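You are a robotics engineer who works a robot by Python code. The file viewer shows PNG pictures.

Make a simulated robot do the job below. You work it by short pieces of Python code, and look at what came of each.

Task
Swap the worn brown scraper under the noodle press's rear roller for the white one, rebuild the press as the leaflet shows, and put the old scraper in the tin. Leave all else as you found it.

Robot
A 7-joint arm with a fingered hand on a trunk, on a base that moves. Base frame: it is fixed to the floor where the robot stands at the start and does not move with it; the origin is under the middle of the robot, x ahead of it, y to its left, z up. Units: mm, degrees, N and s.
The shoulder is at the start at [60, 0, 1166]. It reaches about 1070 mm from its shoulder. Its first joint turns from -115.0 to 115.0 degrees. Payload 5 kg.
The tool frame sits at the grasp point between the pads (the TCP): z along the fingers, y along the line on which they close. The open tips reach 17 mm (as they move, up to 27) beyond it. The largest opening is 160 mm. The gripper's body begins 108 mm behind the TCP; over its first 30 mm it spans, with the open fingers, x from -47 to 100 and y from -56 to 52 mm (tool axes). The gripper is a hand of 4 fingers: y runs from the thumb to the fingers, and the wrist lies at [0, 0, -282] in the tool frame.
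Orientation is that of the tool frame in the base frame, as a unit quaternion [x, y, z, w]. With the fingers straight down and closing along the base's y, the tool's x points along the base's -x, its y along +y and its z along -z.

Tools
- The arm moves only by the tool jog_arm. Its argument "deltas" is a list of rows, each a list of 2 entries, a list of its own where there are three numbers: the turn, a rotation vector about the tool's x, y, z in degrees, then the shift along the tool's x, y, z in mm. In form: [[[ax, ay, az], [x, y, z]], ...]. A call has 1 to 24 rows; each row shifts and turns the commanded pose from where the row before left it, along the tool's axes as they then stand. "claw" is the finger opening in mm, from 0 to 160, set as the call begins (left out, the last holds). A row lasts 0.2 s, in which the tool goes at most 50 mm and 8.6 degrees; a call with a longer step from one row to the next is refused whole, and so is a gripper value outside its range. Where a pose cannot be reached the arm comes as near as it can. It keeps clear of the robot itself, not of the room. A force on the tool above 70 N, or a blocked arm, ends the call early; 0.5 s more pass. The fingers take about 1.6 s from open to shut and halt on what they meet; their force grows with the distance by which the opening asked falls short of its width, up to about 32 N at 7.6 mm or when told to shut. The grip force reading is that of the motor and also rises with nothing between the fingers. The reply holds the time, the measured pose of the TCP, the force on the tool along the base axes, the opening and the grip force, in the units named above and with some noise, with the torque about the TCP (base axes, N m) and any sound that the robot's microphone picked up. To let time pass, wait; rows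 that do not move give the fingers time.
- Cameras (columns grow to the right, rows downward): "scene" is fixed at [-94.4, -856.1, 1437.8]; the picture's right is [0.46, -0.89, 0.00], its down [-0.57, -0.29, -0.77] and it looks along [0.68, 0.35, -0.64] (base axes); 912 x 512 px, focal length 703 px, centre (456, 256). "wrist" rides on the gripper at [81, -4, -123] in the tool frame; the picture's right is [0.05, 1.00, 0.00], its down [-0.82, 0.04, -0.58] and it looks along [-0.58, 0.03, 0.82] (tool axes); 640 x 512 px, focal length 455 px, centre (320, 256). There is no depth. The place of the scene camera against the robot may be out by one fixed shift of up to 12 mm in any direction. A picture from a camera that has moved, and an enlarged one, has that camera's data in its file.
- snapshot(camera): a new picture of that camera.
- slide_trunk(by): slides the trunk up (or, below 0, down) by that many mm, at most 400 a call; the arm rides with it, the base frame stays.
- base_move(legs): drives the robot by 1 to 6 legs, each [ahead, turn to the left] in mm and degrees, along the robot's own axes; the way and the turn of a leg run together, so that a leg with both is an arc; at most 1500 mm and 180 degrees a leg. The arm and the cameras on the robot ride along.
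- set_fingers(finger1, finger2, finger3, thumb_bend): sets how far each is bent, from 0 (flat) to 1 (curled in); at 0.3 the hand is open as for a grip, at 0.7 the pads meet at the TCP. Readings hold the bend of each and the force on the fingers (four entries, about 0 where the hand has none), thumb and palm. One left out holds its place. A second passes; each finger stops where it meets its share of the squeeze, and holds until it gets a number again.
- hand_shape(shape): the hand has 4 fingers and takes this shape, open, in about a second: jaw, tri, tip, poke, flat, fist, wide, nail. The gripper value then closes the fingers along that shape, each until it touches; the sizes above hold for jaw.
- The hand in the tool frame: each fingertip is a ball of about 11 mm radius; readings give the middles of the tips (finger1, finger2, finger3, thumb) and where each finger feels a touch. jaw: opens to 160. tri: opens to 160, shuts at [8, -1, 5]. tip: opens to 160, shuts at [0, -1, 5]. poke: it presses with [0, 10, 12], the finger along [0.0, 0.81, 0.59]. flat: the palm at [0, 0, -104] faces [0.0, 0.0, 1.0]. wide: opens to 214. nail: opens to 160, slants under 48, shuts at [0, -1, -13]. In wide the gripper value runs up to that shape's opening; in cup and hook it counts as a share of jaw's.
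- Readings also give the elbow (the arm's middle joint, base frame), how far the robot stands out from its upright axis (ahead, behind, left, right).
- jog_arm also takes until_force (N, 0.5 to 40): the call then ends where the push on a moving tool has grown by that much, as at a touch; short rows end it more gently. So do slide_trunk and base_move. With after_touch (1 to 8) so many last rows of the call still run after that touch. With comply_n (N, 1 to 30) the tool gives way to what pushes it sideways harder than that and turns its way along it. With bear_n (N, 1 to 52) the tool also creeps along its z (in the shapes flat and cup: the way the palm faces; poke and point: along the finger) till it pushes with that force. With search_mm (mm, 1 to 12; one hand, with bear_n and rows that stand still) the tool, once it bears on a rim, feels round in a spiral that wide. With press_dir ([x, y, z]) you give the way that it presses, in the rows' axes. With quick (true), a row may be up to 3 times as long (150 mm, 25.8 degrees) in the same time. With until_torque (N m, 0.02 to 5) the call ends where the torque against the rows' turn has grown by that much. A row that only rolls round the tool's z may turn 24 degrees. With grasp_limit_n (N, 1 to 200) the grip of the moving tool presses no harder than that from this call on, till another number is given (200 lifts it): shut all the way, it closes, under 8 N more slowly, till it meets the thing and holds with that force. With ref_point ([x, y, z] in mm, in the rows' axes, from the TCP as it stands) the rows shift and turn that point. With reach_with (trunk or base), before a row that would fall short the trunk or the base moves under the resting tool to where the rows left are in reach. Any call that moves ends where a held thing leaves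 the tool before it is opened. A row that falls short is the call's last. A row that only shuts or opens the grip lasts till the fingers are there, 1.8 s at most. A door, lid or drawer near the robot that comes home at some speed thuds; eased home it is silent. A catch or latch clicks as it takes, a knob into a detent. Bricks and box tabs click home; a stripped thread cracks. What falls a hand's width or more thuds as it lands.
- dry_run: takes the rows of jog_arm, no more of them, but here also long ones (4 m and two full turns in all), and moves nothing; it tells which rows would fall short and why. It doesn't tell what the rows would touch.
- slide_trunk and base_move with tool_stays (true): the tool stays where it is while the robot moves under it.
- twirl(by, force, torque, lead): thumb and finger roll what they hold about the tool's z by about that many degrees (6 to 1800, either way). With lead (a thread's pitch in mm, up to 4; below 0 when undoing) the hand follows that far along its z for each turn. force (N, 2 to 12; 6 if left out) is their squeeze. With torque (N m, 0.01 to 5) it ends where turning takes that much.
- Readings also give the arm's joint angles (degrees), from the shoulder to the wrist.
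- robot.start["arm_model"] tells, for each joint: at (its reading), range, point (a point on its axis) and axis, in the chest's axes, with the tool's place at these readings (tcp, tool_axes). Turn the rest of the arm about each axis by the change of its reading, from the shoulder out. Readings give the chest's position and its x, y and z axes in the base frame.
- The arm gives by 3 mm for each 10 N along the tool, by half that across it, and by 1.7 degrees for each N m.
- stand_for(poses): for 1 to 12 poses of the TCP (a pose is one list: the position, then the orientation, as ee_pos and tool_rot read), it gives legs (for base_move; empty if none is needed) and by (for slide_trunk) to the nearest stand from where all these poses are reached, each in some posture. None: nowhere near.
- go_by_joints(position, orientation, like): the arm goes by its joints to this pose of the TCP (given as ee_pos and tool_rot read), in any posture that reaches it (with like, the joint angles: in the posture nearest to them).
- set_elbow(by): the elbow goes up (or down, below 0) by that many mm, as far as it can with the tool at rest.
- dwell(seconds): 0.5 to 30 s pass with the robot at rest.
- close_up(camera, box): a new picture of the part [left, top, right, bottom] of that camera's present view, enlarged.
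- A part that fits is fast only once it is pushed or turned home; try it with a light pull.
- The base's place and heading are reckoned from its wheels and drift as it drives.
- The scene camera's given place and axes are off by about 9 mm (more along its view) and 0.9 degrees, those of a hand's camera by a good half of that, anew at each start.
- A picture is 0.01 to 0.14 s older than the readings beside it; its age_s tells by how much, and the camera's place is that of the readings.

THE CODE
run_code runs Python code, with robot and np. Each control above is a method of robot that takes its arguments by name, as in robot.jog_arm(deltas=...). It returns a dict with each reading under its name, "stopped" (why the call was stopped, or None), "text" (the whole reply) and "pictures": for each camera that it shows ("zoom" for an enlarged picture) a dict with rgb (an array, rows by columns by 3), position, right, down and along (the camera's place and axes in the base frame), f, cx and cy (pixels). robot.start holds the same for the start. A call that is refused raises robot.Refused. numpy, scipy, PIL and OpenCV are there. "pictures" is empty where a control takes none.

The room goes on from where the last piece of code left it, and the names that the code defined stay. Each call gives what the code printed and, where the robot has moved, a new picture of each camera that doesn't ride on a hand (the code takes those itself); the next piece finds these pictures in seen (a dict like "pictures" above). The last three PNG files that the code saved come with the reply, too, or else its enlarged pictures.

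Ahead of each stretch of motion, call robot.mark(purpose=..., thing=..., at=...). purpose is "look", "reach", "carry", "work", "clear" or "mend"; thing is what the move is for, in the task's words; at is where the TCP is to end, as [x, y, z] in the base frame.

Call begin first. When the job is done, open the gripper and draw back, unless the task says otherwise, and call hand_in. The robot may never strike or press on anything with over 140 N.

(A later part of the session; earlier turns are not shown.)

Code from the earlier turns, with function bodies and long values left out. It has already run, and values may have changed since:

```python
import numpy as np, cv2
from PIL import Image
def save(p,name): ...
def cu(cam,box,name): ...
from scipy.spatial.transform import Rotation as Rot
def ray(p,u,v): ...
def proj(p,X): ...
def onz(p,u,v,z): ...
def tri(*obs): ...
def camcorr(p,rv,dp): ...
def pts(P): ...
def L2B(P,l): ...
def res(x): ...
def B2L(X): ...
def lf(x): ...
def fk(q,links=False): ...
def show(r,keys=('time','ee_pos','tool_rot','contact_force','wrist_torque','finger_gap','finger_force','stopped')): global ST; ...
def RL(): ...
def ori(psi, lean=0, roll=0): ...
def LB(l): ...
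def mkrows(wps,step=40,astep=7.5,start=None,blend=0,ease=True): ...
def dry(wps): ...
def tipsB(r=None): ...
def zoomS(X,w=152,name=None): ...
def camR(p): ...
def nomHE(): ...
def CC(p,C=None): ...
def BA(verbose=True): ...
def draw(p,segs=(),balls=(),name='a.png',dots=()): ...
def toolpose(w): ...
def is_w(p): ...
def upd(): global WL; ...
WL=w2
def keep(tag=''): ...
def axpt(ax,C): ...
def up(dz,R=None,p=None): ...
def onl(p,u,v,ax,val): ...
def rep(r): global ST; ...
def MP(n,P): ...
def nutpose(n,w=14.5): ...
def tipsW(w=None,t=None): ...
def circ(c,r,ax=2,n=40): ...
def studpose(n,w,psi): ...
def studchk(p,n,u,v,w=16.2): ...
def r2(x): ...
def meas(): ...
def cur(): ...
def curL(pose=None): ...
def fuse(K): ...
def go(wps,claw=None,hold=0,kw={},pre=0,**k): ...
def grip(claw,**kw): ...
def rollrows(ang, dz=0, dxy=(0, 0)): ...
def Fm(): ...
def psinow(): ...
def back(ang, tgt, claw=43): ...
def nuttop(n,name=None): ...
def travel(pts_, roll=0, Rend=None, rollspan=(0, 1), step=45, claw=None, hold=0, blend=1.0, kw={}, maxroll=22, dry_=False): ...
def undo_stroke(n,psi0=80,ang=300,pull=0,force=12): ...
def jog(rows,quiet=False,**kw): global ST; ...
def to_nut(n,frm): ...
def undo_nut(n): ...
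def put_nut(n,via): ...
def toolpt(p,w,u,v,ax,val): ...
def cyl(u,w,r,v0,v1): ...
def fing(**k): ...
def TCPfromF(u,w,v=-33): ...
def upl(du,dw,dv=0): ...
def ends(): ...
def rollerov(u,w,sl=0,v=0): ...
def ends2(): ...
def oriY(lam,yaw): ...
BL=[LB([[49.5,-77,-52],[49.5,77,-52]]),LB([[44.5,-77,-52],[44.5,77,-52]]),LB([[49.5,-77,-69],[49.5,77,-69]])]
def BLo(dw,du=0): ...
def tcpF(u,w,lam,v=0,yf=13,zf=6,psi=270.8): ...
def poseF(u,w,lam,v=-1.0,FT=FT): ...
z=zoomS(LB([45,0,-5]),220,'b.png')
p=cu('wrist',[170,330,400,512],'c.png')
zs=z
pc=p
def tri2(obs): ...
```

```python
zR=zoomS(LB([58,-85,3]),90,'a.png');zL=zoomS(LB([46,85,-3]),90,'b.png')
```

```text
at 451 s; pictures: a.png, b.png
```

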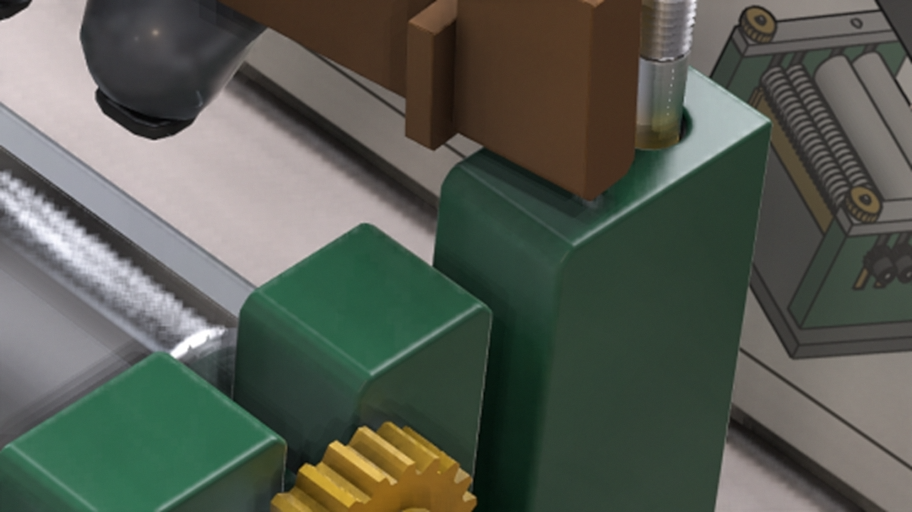

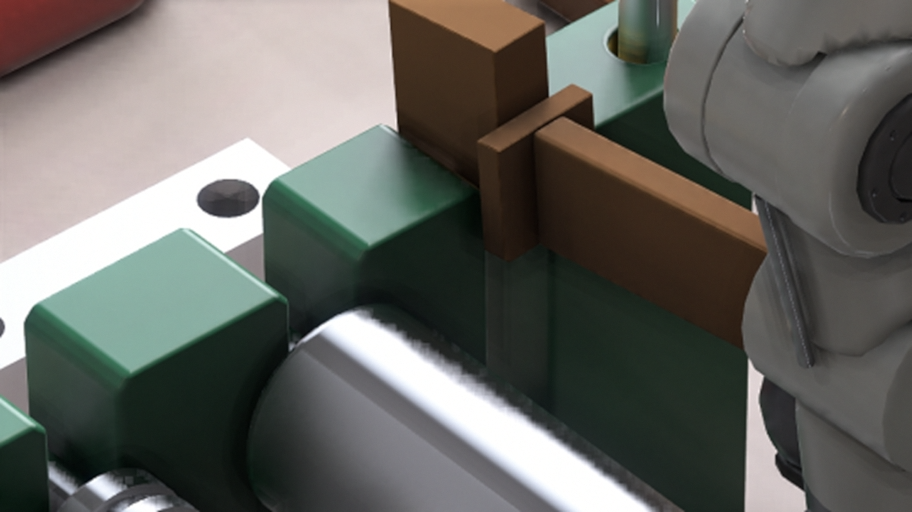

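```python
from scipy.optimize import least_squares
def scr_fit(obs,x0,prior=None):
    def f(x):
        Rm=Rot.from_rotvec(np.radians(x[3:]));o=[]
        for p_,m,uv in obs:
            X=LB(Rm.apply(m)+x[:3]);q=CC(p_);D=np.linalg.norm(X-q['position'])
            o+=list((proj(q,X)-np.array(uv))*D/q['f'])
        return np.array(o)
    s=least_squares(f,x0);return s.x,np.abs(s.fun).max(),s.fun.std()
def box_segs(x,a,b,c):
    Rm=Rot.from_rotvec(np.radians(x[3:]));P_=lambda i,j,k:LB(Rm.apply([a[i],b[j],c[k]])+x[:3]);S=[]
    for i in (0,1):
        for j in (0,1): S+=[[P_(i,j,0),P_(i,j,1)],[P_(i,0,j),P_(i,1,j)],[P_(0,i,j),P_(1,i,j)]]
    return S
def scr_segs(x):
    S=box_segs(x,(-2.5,2.5),(-77,77),(0,17))
    for s in (1,-1): S+=box_segs(x,(-8.5,8.5),(77*s,80*s),(0,18))+box_segs(x,(-4.5,4.5),(80*s,100*s),(0,29.5))
    return S
obs=[(zR,(-8.5,-77,18),(406,21)),(zR,(-8.5,-80,18),(432,35)),(zR,(-8.5,-77,0),(406,137)),(zR,(-8.5,-80,0),(434,149)),(zR,(-4.5,-100,29.5),(597,8)),
(zL,(-8.5,77,18),(498,153)),(zL,(-8.5,80,18),(478,141)),(zL,(-8.5,77,0),(503,262)),(zL,(8.5,77,18),(592,96)),(zL,(-4.5,80,29.5),(495,53)),(zL,(4.5,80,29.5),(544,23)),(zL,(-4.5,100,29.5),(390,0)),
(pc,(-4.5,-80,29.5),(335,430)),(pc,(4.5,-80,29.5),(402,459)),(pc,(-8.5,-77,18),(355,337)),(pc,(8.5,-77,18),(474,396)),(pc,(8.5,-77,0),(527,280))]
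x,mx,sd=scr_fit(obs,np.array([50,0,-15,0,0,0.]));print(x.round(1),mx,sd)
Rm=Rot.from_rotvec(np.radians(x[3:]))
for b in (-100,-90,-30,0,30,90): print(b,(Rm.apply([0,b,0])+x[:3]).round(1),(Rm.apply([0,b,17])+x[:3]).round(1))
T=tipsW();print([B2L(t).round(1) for t in T])
draw(zs,scr_segs(x),[(t,10.5) for t in T[:3]]+[(T[3],12)],'a.png');draw(WL,scr_segs(x),[(t,10.5) for t in T[:3]]+[(T[3],12)],'b.png')
```

```text
[ 54.7   1.2 -16.9  -4.9   0.8   4.2] 1.775634429763988 0.6027224997168413
-100 [ 62.1 -98.2  -8.5] [ 62.3 -96.7   8.4]
-90 [ 61.4 -88.2  -9.3] [ 61.6 -86.8   7.6]
-30 [ 57.  -28.6 -14.4] [ 57.1 -27.2   2.5]
0 [ 54.7   1.2 -16.9] [54.9  2.6 -0. ]
30 [ 52.5  31.  -19.5] [52.7 32.4 -2.5]
90 [ 48.1  90.6 -24.5] [48.3 92.1 -7.6]
[array([ 53.6,  29.8, -22.2]), array([ 53.1,  -0.2, -23. ]), array([ 52. , -29.5, -18.1]), array([22. ,  0.6, -8.4])]
at 451 s; pictures: a.png, b.png
```

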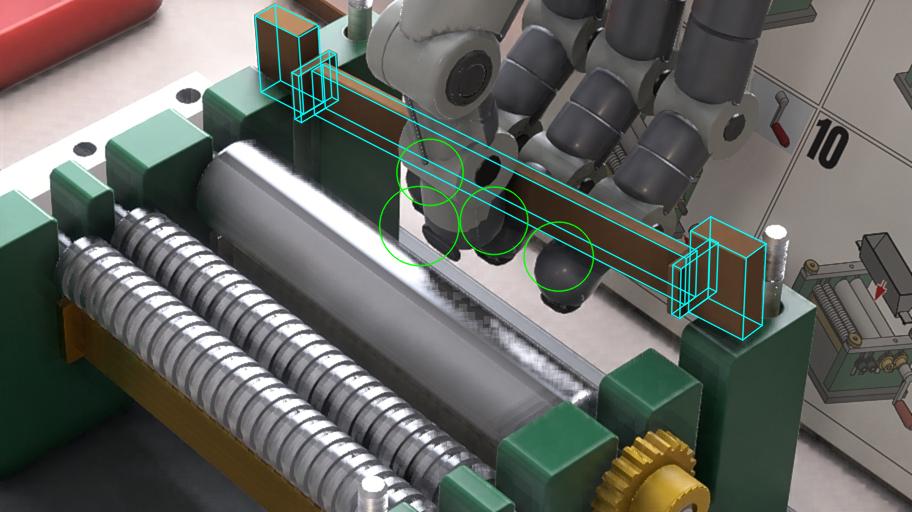

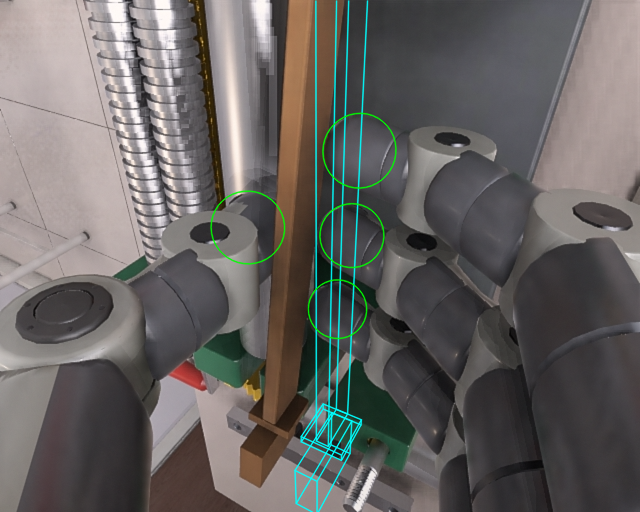

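```python
r=robot.dwell(seconds=0.5);rep(r);print(r['bend'],r['fingertips'],r.get('touch'))
T=tipsW();print([B2L(t).round(1) for t in T])
zs2=zoomS(LB([45,0,-5]),220)
draw(zs2,scr_segs(x),[(t,10.5) for t in T[:3]]+[(T[3],12)],'a.png');draw(WL,scr_segs(x),[(t,10.5) for t in T[:3]]+[(T[3],12)],'b.png')
```

```text
t 451.5 [ 49.2  -0.2 -12.7] psi 268.8 lean 28.1 roll -1.4 Fm [-2.   0.2 -1.1] T [-0.01  0.04  0.01] gap 24.5 gf 1.3 ff [0.3, 0.0, 0.0, 0.1, 1.5, 0.0] q [3, 60, -1, 70, -37, 91, -42] ['touch: [-, -, -, [6.7, -21.9, 19.9]]']
[0.72, 0.69, 0.69, 0.68] [[29.2, 5.4, 5.4], [-0.4, 12.4, 5.7], [-29.6, 13.0, 7.2], [0.1, -18.4, 6.3]] [None, None, None, [6.7, -21.9, 19.9]]
[array([ 52.9,  28.4, -20.9]), array([ 58.8,  -1.3, -23.6]), array([ 58.5, -30.6, -24.3]), array([31.4, -0.3, -9.6])]
at 452 s; pictures: scene, a.png, b.png
```

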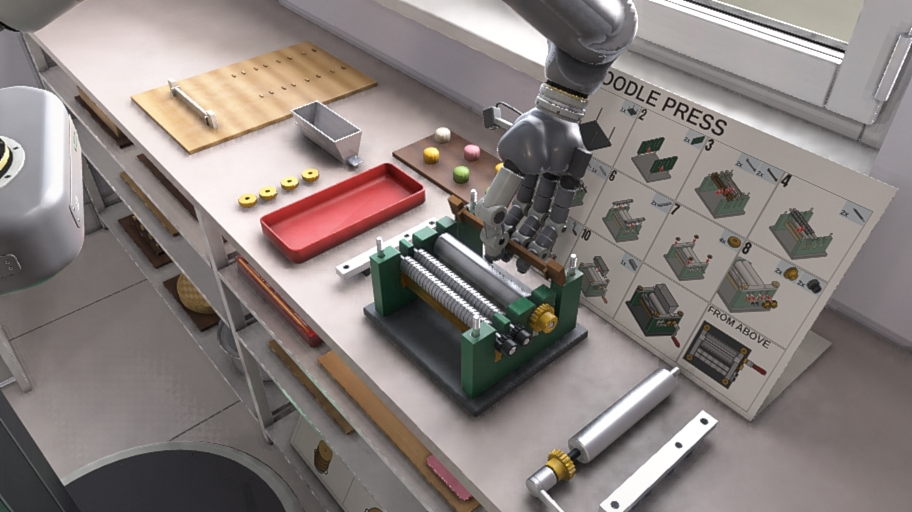

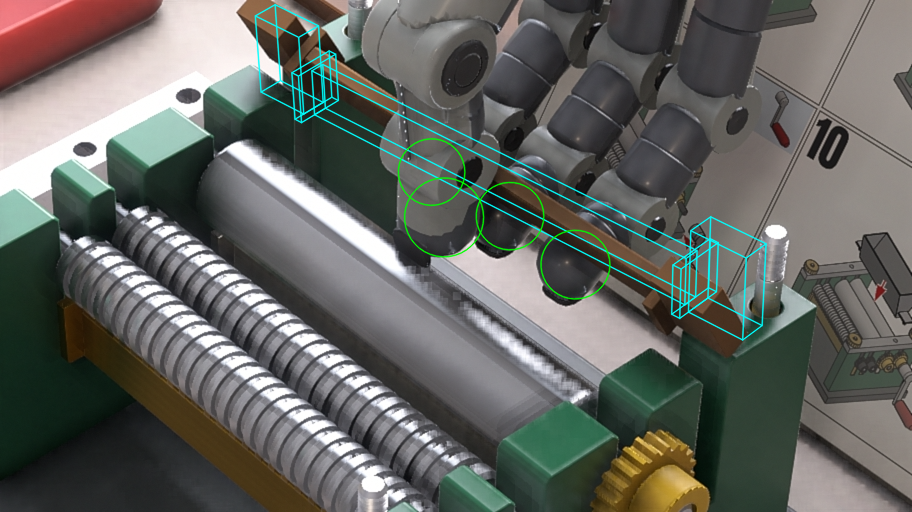

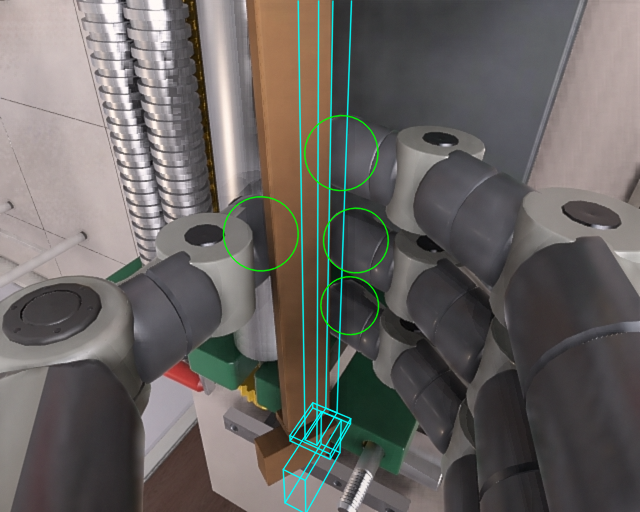

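```python
zs3=zoomS(LB([45,0,0]),240,'a.png')
w=robot.snapshot(camera='wrist')['pictures']['wrist'];save(w,'b.png')
pc=cu('wrist',[170,330,398,512],'c.png')
```

```text
at 452 s; pictures: a.png, b.png, c.png
```

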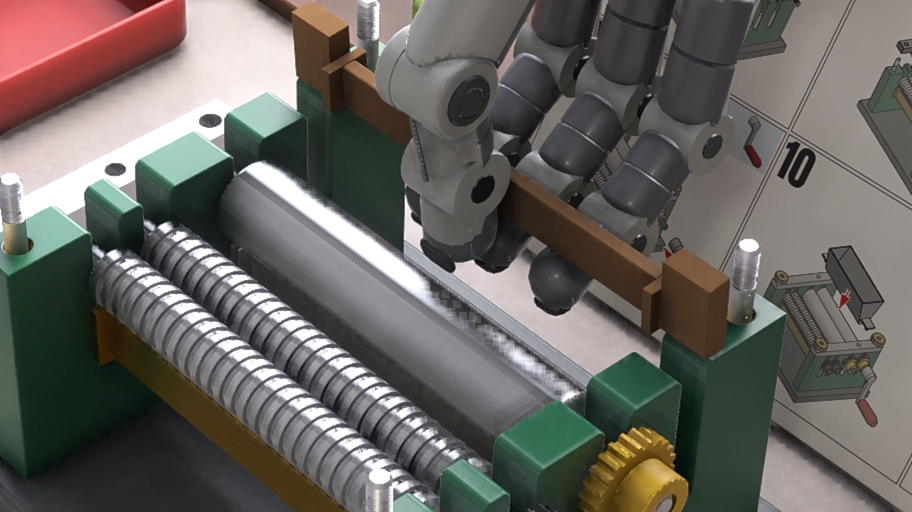

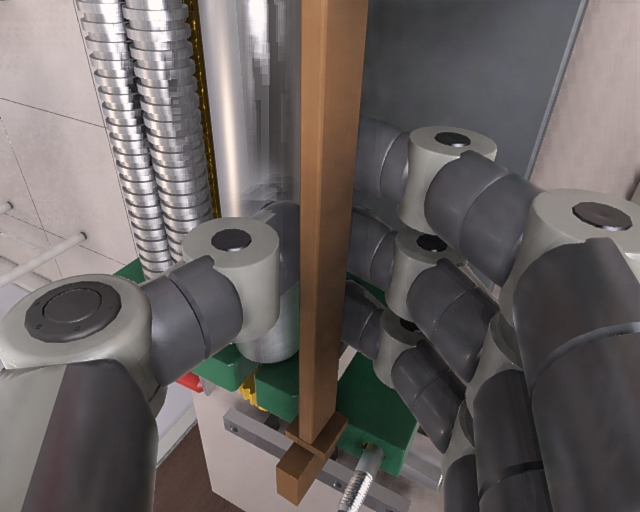

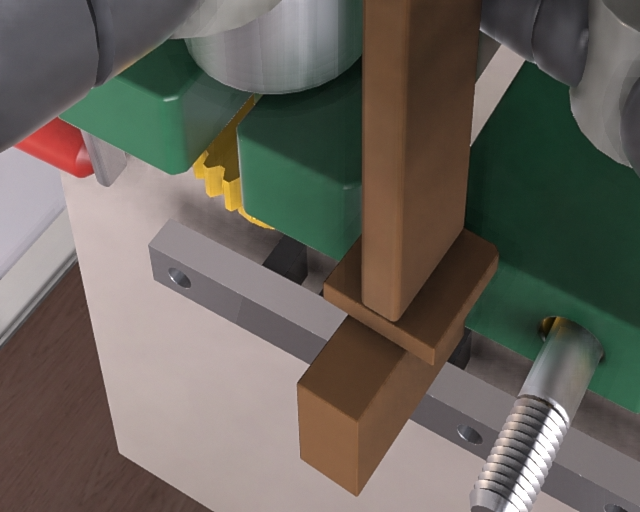

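```python
ims=[];import time
for i in range(6):
    r_=robot.snapshot(camera='wrist');ims.append(np.asarray(r_['pictures']['wrist']['rgb'])[80:512,160:480]);print(r_.get('time'),r_['text'][:200])
Image.fromarray(np.vstack([np.hstack(ims[:3]),np.hstack(ims[3:])]).astype(np.uint8)).save('a.png')
```

```text
None taken
None taken
None taken
None taken
None taken
None taken
at 452 s; pictures: a.png
```

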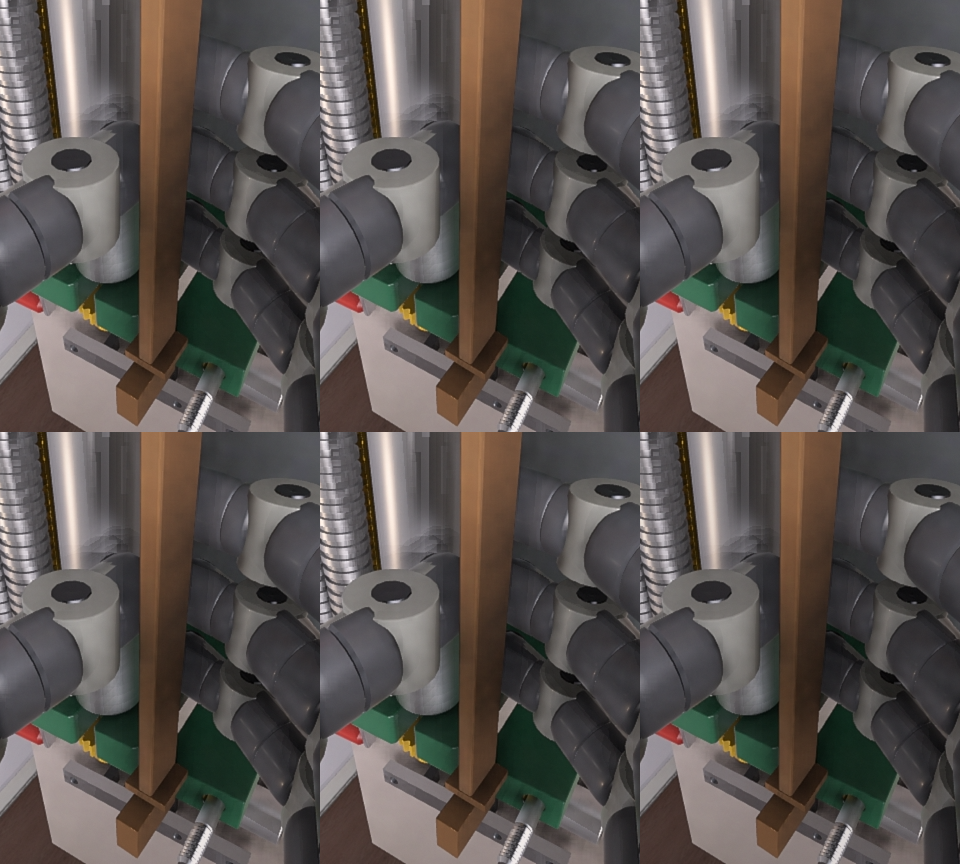

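```python
obs=[(zs3,(-4.5,-80,29.5),(663,260)),(zs3,(4.5,-80,29.5),(684,249)),(zs3,(4.5,-100,29.5),(729,278)),(zs3,(-4.5,-100,29.5),(708,292)),(zs3,(-4.5,-100,0),(706,358)),(zs3,(-8.5,-77,18),(642,287)),(zs3,(-8.5,-77,0),(643,331)),
(zs3,(-4.5,100,29.5),(292,11)),(zs3,(4.5,100,29.5),(314,2)),(zs3,(-4.5,80,29.5),(328,38)),(zs3,(4.5,80,29.5),(350,26)),(zs3,(-8.5,77,18),(330,71)),(zs3,(-8.5,77,0),(331,112)),(zs3,(8.5,77,18),(366,52)),
(pc,(-4.5,-80,29.5),(298,384)),(pc,(4.5,-80,29.5),(357,421)),(pc,(4.5,-100,29.5),(357,494)),(pc,(-4.5,-100,29.5),(300,457)),(pc,(-8.5,-77,18),(323,283)),(pc,(8.5,-77,18),(433,350)),(pc,(8.5,-77,0),(497,252))]
x,mx,sd=scr_fit(obs,np.array([50,0,-15,0,0,0.]));print(x.round(1),mx,sd)
Rm=Rot.from_rotvec(np.radians(x[3:]))
for b in (-100,-90,-30,0,30,90): print(b,(Rm.apply([0,b,0])+x[:3]).round(1),(Rm.apply([0,b,17])+x[:3]).round(1))
T=tipsW(w,[[30.2,12.0,5.6],[0.5,12.8,6.2],[-29.6,13.3,7.1],[0,-13,4]]);print([B2L(t).round(1) for t in T],curL(toolpose(w)))
draw(zs3,scr_segs(x),[(t,10.5) for t in T[:3]]+[(T[3],12)],'a.png');draw(w,scr_segs(x),[(t,10.5) for t in T[:3]]+[(T[3],12)],'b.png')
```

```text
[ 58.2   1.5 -13.2  -0.7  -3.   -0.4] 1.5373213881142134 0.5333079395617002
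-100 [ 57.5 -98.5 -12. ] [ 56.7 -98.3   4.9]
-90 [ 57.6 -88.5 -12.2] [ 56.7 -88.3   4.8]
-30 [ 58.  -28.5 -12.8] [ 57.1 -28.3   4.1]
0 [ 58.2   1.5 -13.2] [57.3  1.7  3.8]
30 [ 58.4  31.5 -13.5] [57.5 31.7  3.5]
90 [ 58.8  91.5 -14.2] [57.9 91.7  2.8]
[array([ 57.7,  29.6, -25.2]), array([ 58. ,  -0.1, -25.2]), array([ 57.9, -30.2, -25.3]), array([ 36.3,  -0.1, -11.1])] (array([ 49.6,  -0.2, -13.7]), 'psi 268.8 lean 28.1 roll -1.3')
at 452 s; pictures: a.png, b.png
```

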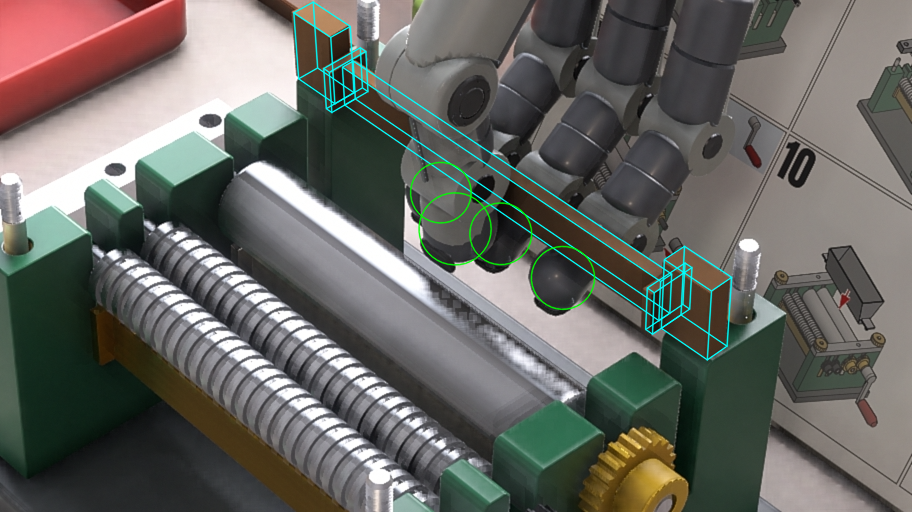

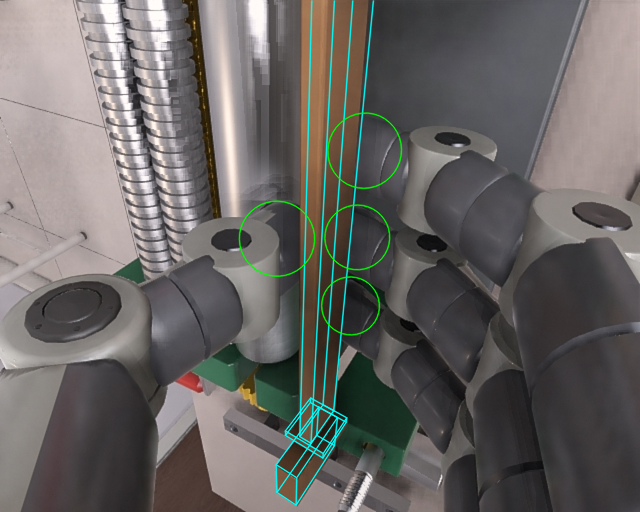

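```python
pG=(LB([58.8,0.5,4]),ori(269.6,0))
robot.mark(purpose='mend',thing='worn brown scraper',at=pG[0].round(1).tolist())
r=fing(finger1=0.60,finger2=0.60,finger3=0.60)
print([B2L(t).round(1) for t in tipsW()])
save(WL,'a.png');z=zoomS(LB([45,0,0]),240,'b.png')
```

```text
t 453.3 [ 48.6  -0.1 -13.3] psi 268.8 lean 28.1 roll -1.4 Fm [0.1 0.1 0.2] T [ 0.   -0.01  0.03] gap 37.6 gf 0.0 ff [0.1, 0.1, 0.1, 0.0, 0.0, 0.0] q [3, 60, -1, 70, -37, 91, -42] []
bend [0.6, 0.6, 0.6, 0.7] tips [[30.0, 30.0, 6.9], [-0.1, 30.1, 5.8], [-30.3, 30.1, 6.3], [-0.1, -12.1, 4.2]]
[array([ 73. ,  29. , -34.7]), array([ 73.5,  -1.1, -32.8]), array([ 73.1, -31.3, -32.4]), array([ 37. ,  -0.2, -11.6])]
at 453 s; pictures: scene, a.png, b.png
```

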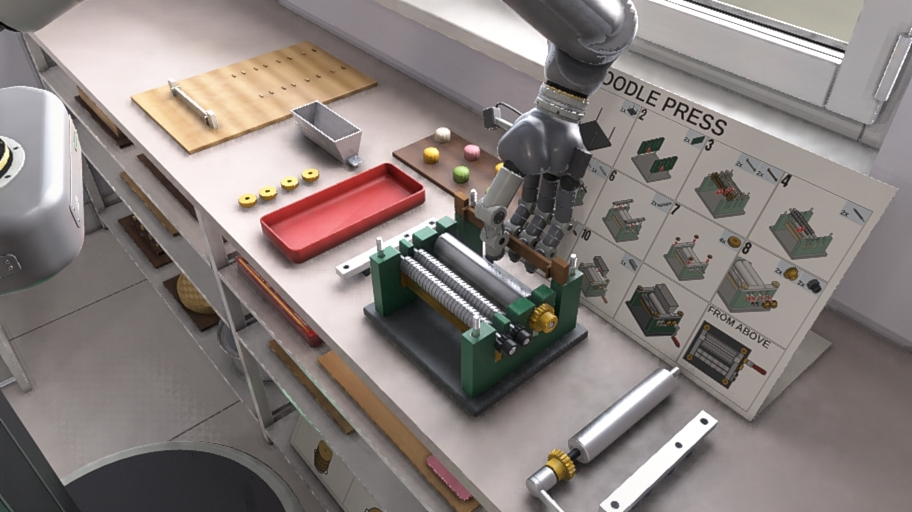

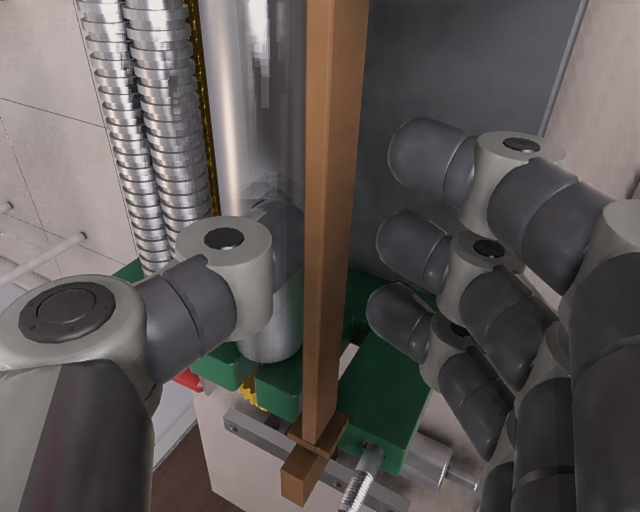

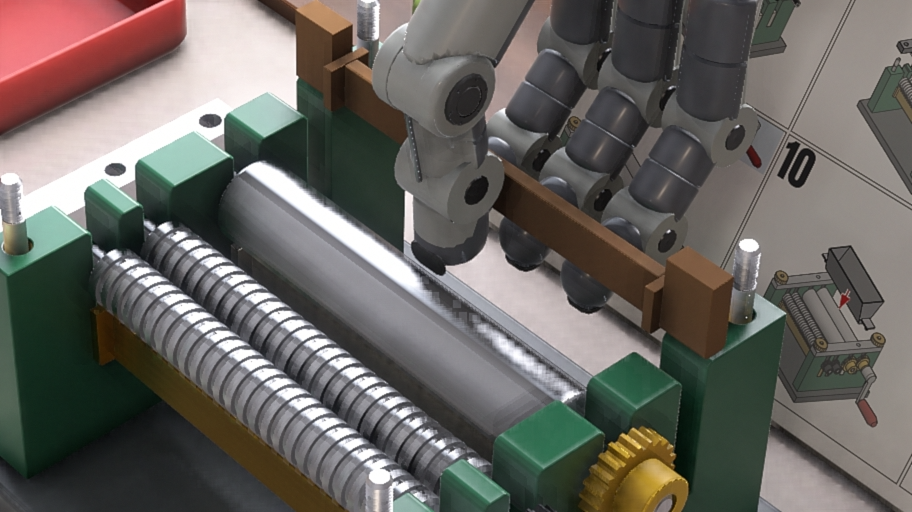

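```python
fuse(0.7)
r=go([tcpF(37.5,-4,14,v=0.3,yf=-12.5,zf=4,psi=269.3)],astep=7.2,ease=False)
r=go([pG],claw=28,astep=5,ease=False,hold=2)
T=tipsW();print([B2L(t).round(1) for t in T])
draw(WL,scr_segs(x),[(t,10.5) for t in T[:3]]+[(T[3],12)],'a.png');z=zoomS(LB([45,0,0]),240,'b.png')
```

```text
t 454.2 [50.7 -0.2 -3.2] psi 269.1 lean 13.9 roll -0.1 F [0.1 0.9 0.6] T [-0.    0.01 -0.02] gap 37.7 gf 0.0 ff [0.0, 0.0, 0.0, 0.1, 0.0, 0.1] q [8, 49, 3, 86, -28, 68, -35] []
t 455.2 [58.7  0.7  4.8] psi 269.3 lean 0.1 roll -0.1 Fm [ 0.4 -0.   0.2] T [-0.01  0.03  0.  ] gap 27.8 gf 0.1 ff [0.1, 0.0, 0.0, 0.1, 0.0, 0.0] q [13, 42, 6, 98, -19, 47, -32] []
[array([83.4, 30.3, -1. ]), array([84.1,  0.3, -1.2]), array([ 83.6, -29.7,  -0.7]), array([31.8,  1.1,  0.3])]
at 455 s; pictures: scene, a.png, b.png
```

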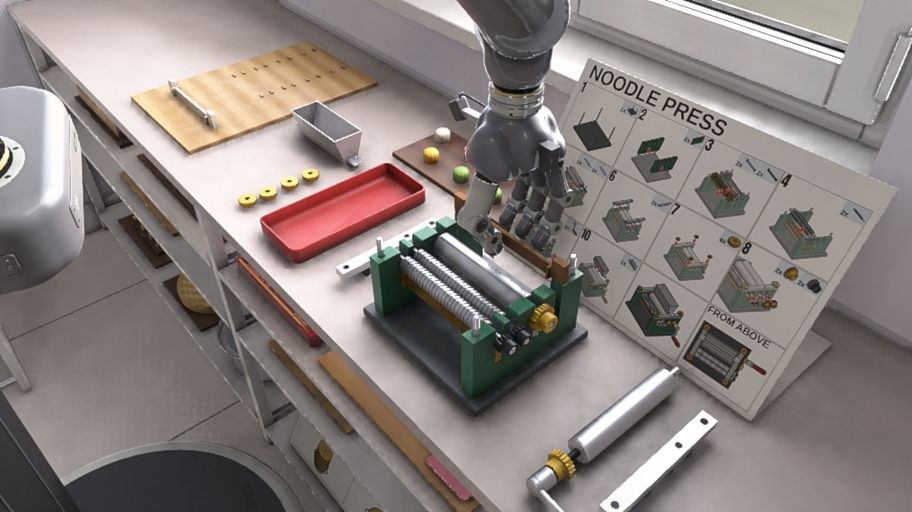

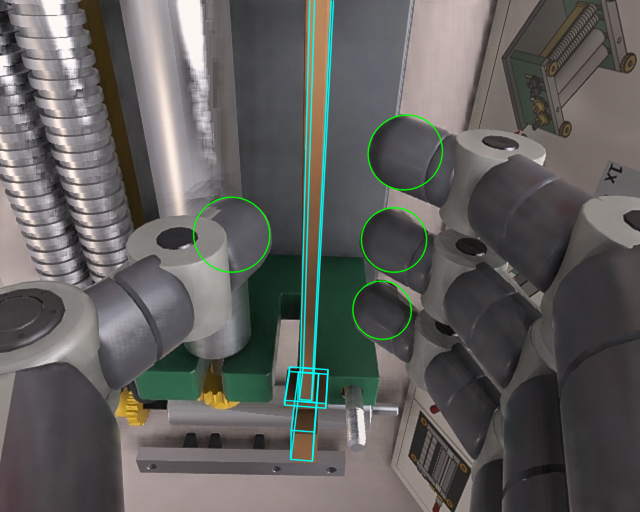

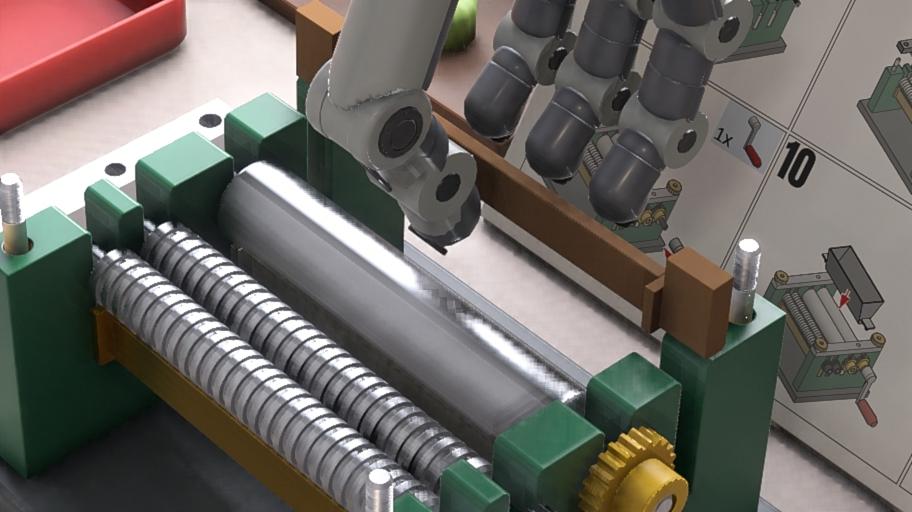

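```python
r=grip(0,grasp_limit_n=12)
print(r['fingertips'],r.get('touch'))
wB=keep('brown gripped');xB=x.copy();pB=meas()
save(WL,'a.png');z=zoomS(LB([45,0,0]),240,'b.png')
```

```text
t 456.7 [58.3  0.4  5. ] psi 269.3 lean 0.1 roll -0.0 Fm [-0.1  0.1  0.2] T [ 0.01  0.01 -0.02] gap 0.8 gf 11.8 ff [1.6, 2.9, 1.9, 0.1, 6.2, 0.0] q [13, 42, 6, 98, -19, 47, -32] ['touch: [[29.8, 3.8, 5.5], [0.2, 3.1, 5.4], [-30.3, 3.3, 6.5], [0.1, -2.3, 4.8]]']
[[31.4, 13.6, 5.5], [-0.7, 11.8, 6.6], [-29.6, 12.1, 7.4], [-0.5, -12.9, 3.1]] [[29.8, 3.8, 5.5], [0.2, 3.1, 5.4], [-30.3, 3.3, 6.5], [0.1, -2.3, 4.8]]
at 457 s; pictures: scene, a.png, b.png
```

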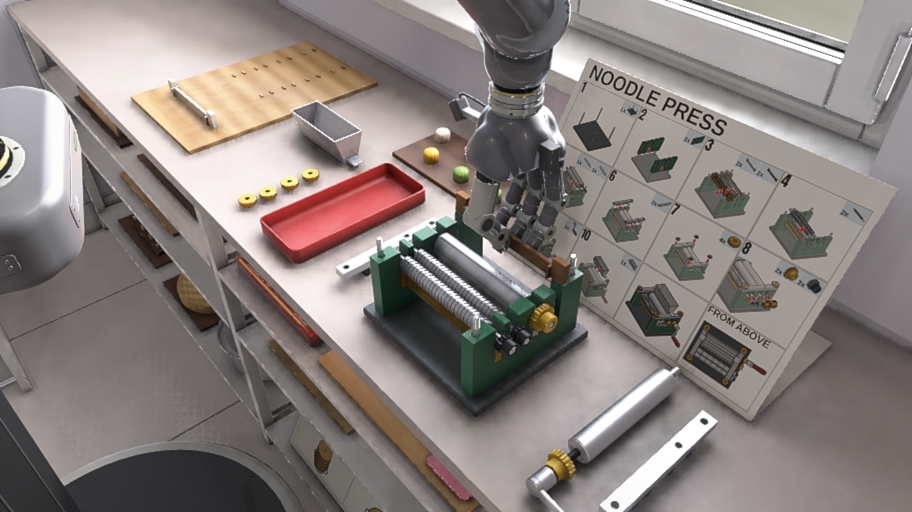

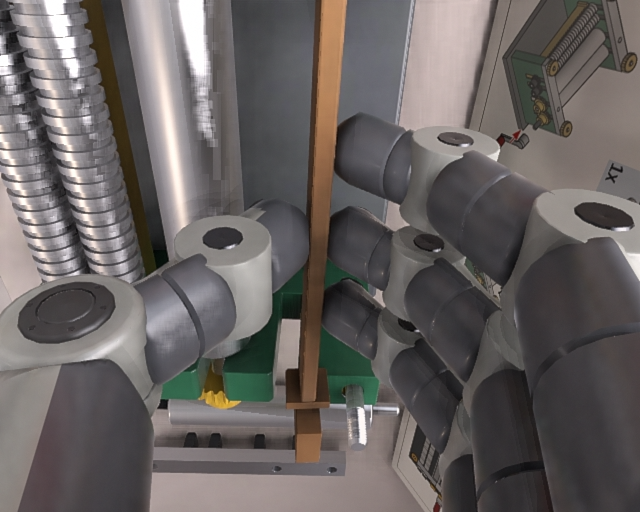

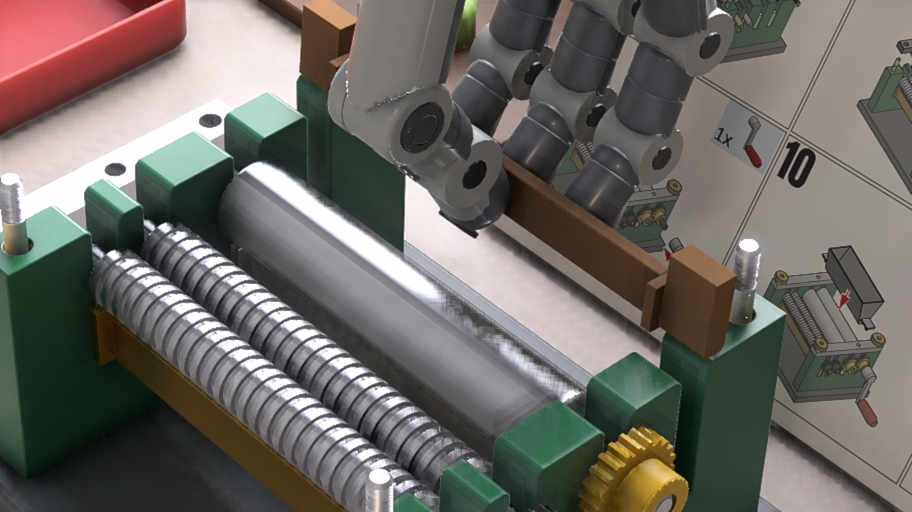

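```python
pts=[(56,0.5,55,30),(50,120,70,60),(42,700,30,90),(40,806,-30,60),(40,806,-80,30)]
rows=travel(pts,dry_=True,hold=2);print(len(rows),max(np.linalg.norm(r_[1]) for r_ in rows))
d=robot.dry_run(deltas=rows[:24]);print(d['text'][:400])
if 'short' not in d['text'] or 'no row' in d['text'].lower():
    robot.mark(purpose='carry',thing='worn brown scraper',at=LB([40,806,-95]).round(1).tolist())
    r=travel(pts,hold=2,kw=dict(quick=True))
    save(WL,'a.png');z=zoomS(LB([10,806,-90]),200,'b.png')
```

```text
17 89.06006205926425
every row is in reach
fingertips at the last pose, as now bent (base frame): [[869.0, 178.0, 778.0], [856.0, 151.0, 777.0], [844.0, 123.0, 777.0], [833.0, 161.0, 780.0]]
t 460.3 [ 39.7 807.9 -80.5] psi 269.2 lean 0.1 roll -0.2 Fm [ 0.1 -0.2 -0.8] T [-0.01 -0.    0.02] gap 0.8 gf 11.7 ff [3.5, 4.5, 3.5, 0.0, 11.6, 0.0] q [-63, 76, 8, 43, -28, 73, 32] ['touch: [[30.0, 5.4, 4.8], [-0.2, 4.0, 6.0], [-30.4, 3.7, 6.1], [-0.2, -1.9, 5.0]]']
at 460 s; pictures: scene, a.png, b.png
```

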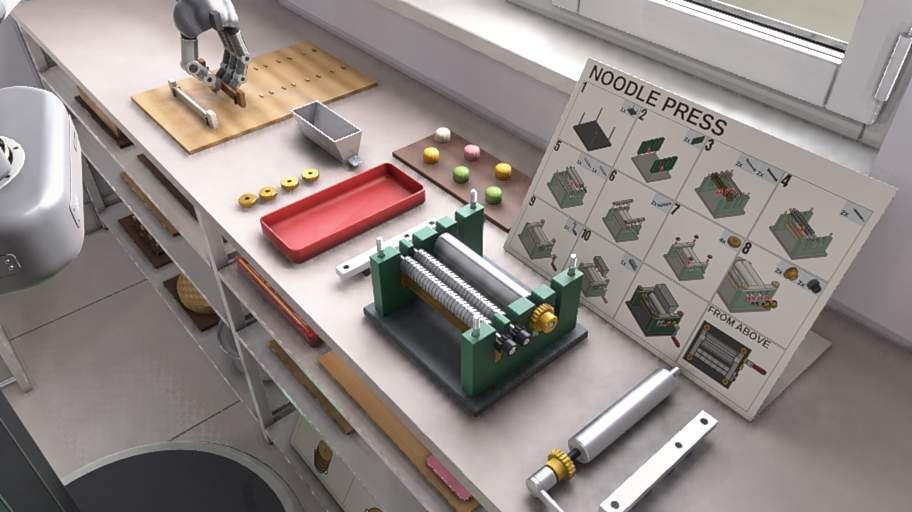

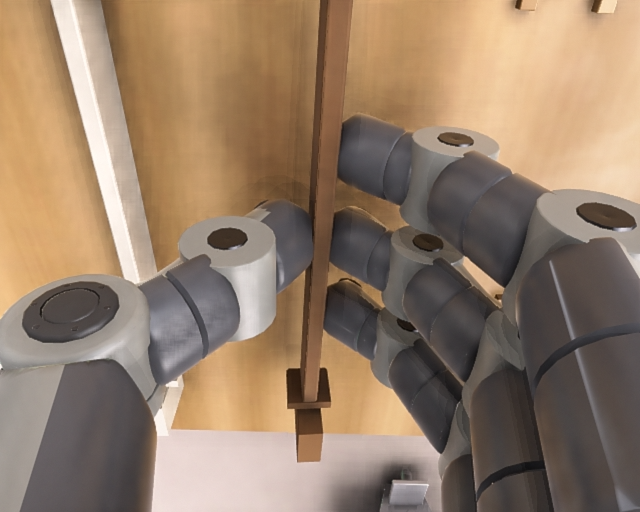

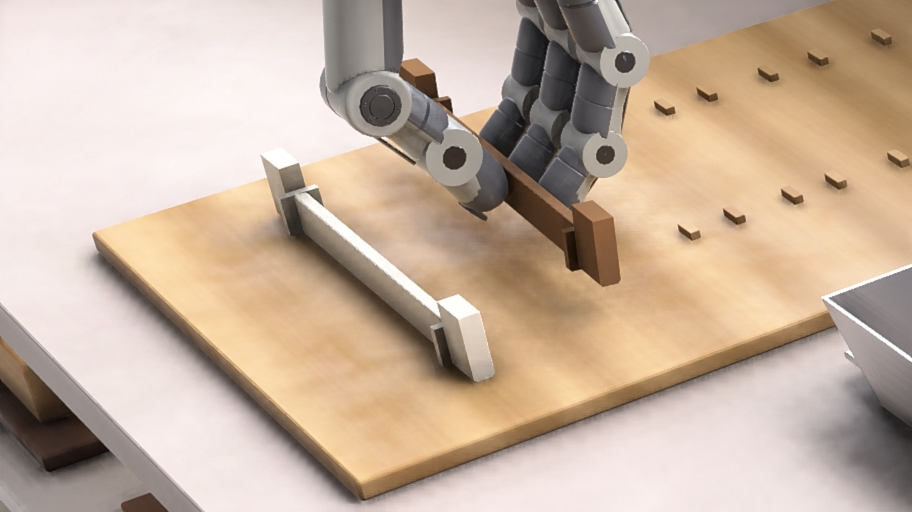

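```python
zW=z;wW0=WL
r=go([upl(0,-22)],step=4.5,ease=False,kw=dict(until_force=2.0))
print(r['stopped'],r.get('touch'))
save(WL,'a.png');z=zoomS(LB([10,806,-90]),200,'b.png')
```

```text
t 461.8 [ 40.8 807.8 -94.8] psi 269.3 lean 0.1 roll -0.1 F [-0.6 -0.6  1.6] T [-0.01  0.01  0.01] gap 1.2 gf 12.0 ff [3.7, 4.8, 3.8, 0.0, 14.1, 0.0] q [-63, 78, 7, 42, -28, 72, 32] ['touch: [[29.9, 5.2, 4.9], [-0.6, 3.3, 6.0], [-30.0, 3.9, 5.9], [-0.3, -3.1, 6.9]]', "stopped in row 5: the force on the tool changed by as much as was asked; the commanded pose now lies on the row's line, as far along as the tool got"]
stopped in row 5: the force on the tool changed by as much as was asked; the commanded pose now lies on the row's line, as far along as the tool got [[29.9, 5.2, 4.9], [-0.6, 3.3, 6.0], [-30.0, 3.9, 5.9], [-0.3, -3.1, 6.9]]
at 462 s; pictures: scene, a.png, b.png
```

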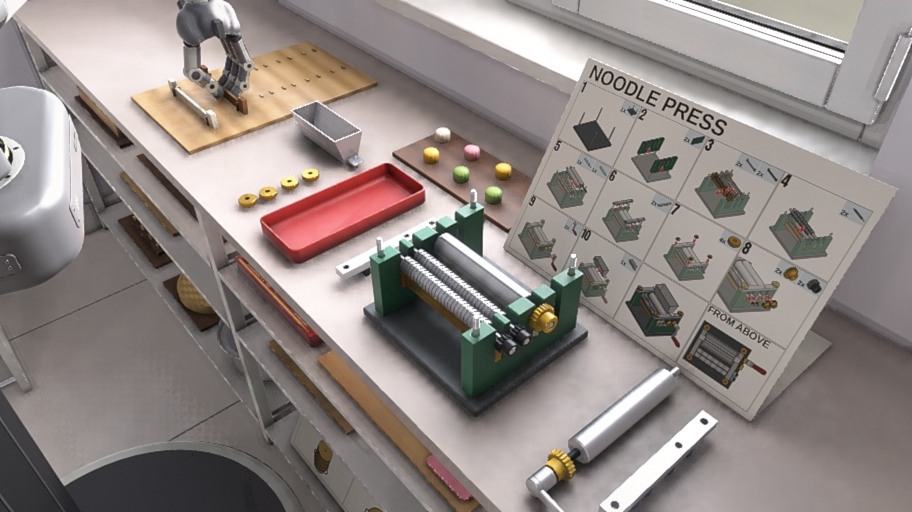

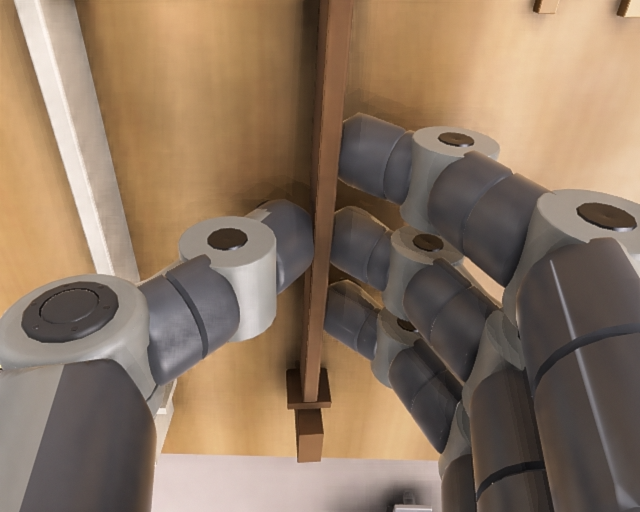

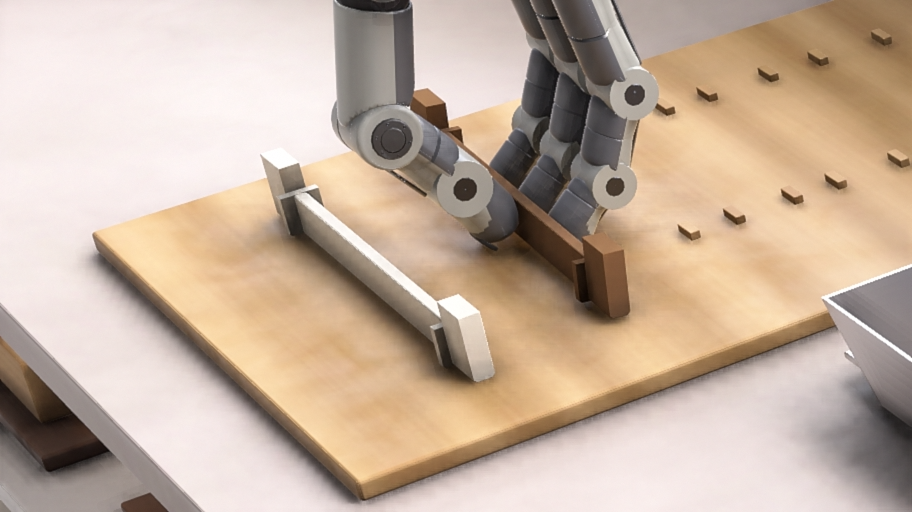

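```python
obs=[(z,(-4.5,-80,29.5),(438,302)),(z,(4.5,-80,29.5),(459,294)),(z,(4.5,-100,29.5),(477,312)),(z,(-4.5,-100,29.5),(456,321)),(z,(-4.5,-100,0),(474,381)),(z,(4.5,-100,0),(495,373)),
(z,(-4.5,100,29.5),(261,154)),(z,(4.5,100,29.5),(281,148)),(z,(4.5,80,29.5),(299,162)),(z,(-4.5,80,29.5),(277,169)),(z,(-8.5,77,18),(285,198)),(z,(8.5,77,18),(319,186)),(z,(-8.5,77,0),(294,237))]
def flat_fit(obs,x0,wb):
    def f(y):
        Rm=Rot.from_euler('z',y[2],degrees=True);o=[]
        for p_,m,uv in obs:
            X=LB(Rm.apply(m)+[y[0],y[1],wb]);q=CC(p_);o+=list((proj(q,X)-np.array(uv))*np.linalg.norm(X-q['position'])/q['f'])
        return np.array(o)
    s=least_squares(f,x0);return np.array([s.x[0],s.x[1],wb,0,0,s.x[2]]),np.abs(s.fun).max()
xW,e=flat_fit(obs,[-27,806,0],-113.5);print(xW.round(1),e)
for pic,pts_ in ((WL,[(15,0),(103,270)]),(WL,[(44,0),(118,270)]),(wW0,[(57,0),(125,275)])):
    print([onl(pic,a,b,2,-96.5).round(1) for a,b in pts_])
BRD=meas();wBd=keep('brown down')
robot.mark(purpose='clear',thing='worn brown scraper',at=LB([40,807,-62]).round(1).tolist())
r=grip(26)
robot.mark(purpose='reach',thing='white scraper',at=LB([xW[0],xW[1],-95]).round(1).tolist())
r=go([(LB([40,807.5,-68]),cur()[1],16),(LB([20,807,-55]),cur()[1],22),(LB([xW[0]+5,xW[1],-58]),ori(270+xW[5]),25),(LB([xW[0],xW[1],-70]),ori(270+xW[5]),12)],blend=0.6,hold=2)
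draw(WL,scr_segs(xW),name='a.png');z=zoomS(LB([10,806,-90]),200);draw(z,scr_segs(xW),name='b.png')
```

```text
[ -27.7  805.  -113.5    0.     0.    -0.4] 1.8211933942936605
[array([-31.3, 873.1, -96.5]), array([-29.3, 794.7, -96.5])]
[array([-24.5, 873.4, -96.5]), array([-24.3, 794.9, -96.5])]
[array([-30.2, 871.1, -96.5]), array([-31.3, 780.8, -96.5])]
t 463.3 [ 39.7 806.3 -95.6] psi 269.2 lean 0.1 roll -0.2 Fm [ 0.2 -0.1  0.8] T [-0.02  0.01  0.03] gap 28.4 gf 0.0 ff [0.1, 0.0, 0.3, 0.0, 0.0, 0.0] q [-63, 77, 7, 43, -28, 71, 33] []
t 465.2 [-27.6 802.6 -71.1] psi 269.8 lean -0.1 roll -0.1 Fm [ 0.2 -0.1  0.3] T [-0.01 -0.03  0.02] gap 27.8 gf 0.0 ff [0.0, 0.0, 0.1, 0.1, 0.0, 0.1] q [-66, 66, 8, 63, -26, 61, 41] []
at 465 s; pictures: scene, a.png, b.png
```

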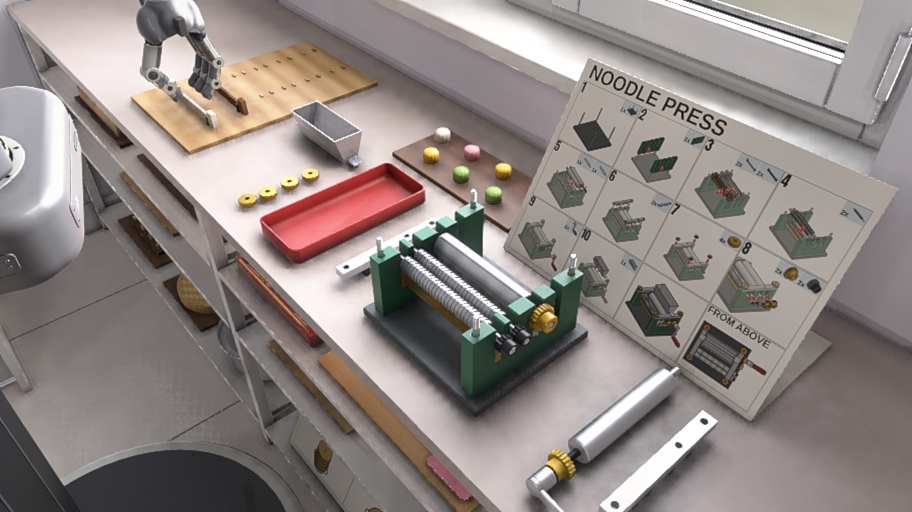

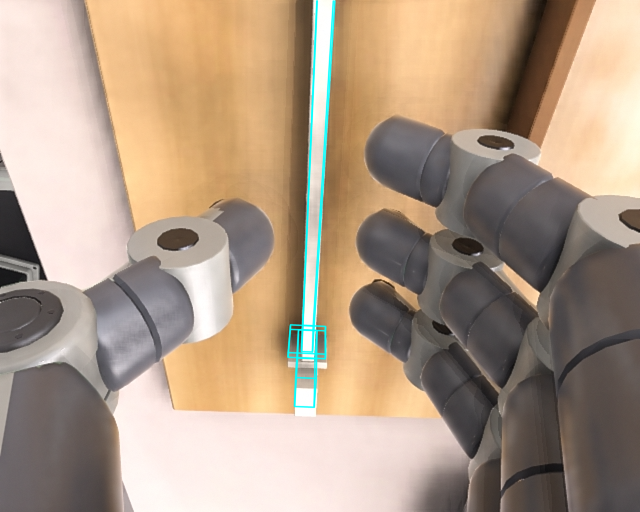

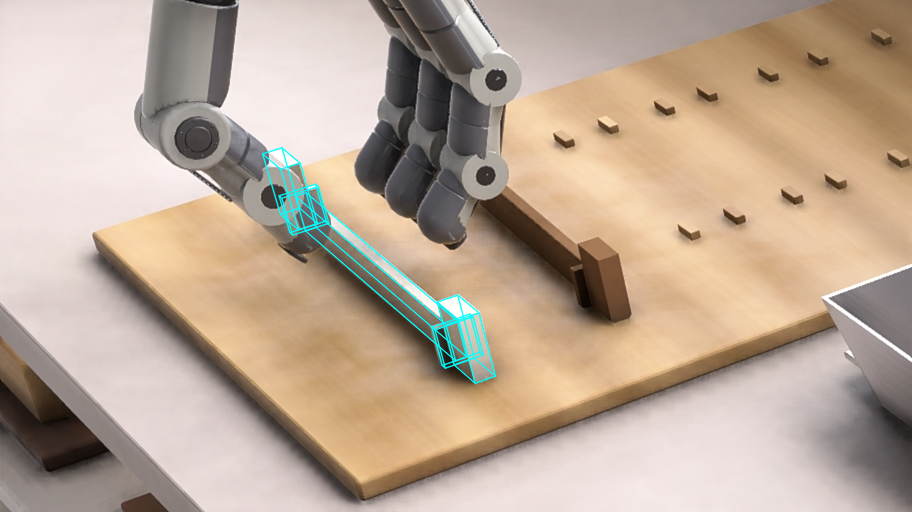

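```python
pc=cu('wrist',[240,315,377.5,425],'a.png')
w=robot.snapshot(camera='wrist')['pictures']['wrist'];print(curL(toolpose(w)),curL(cur()))
draw(pc,scr_segs(xW),name='b.png')
```

```text
(array([-26.4, 802.2, -71. ]), 'psi 269.8 lean -0.1 roll -0.1') (array([-27.7, 804.3, -70.3]), 'psi 269.6 lean -0.0 roll -0.0')
at 465 s; pictures: a.png, b.png
```

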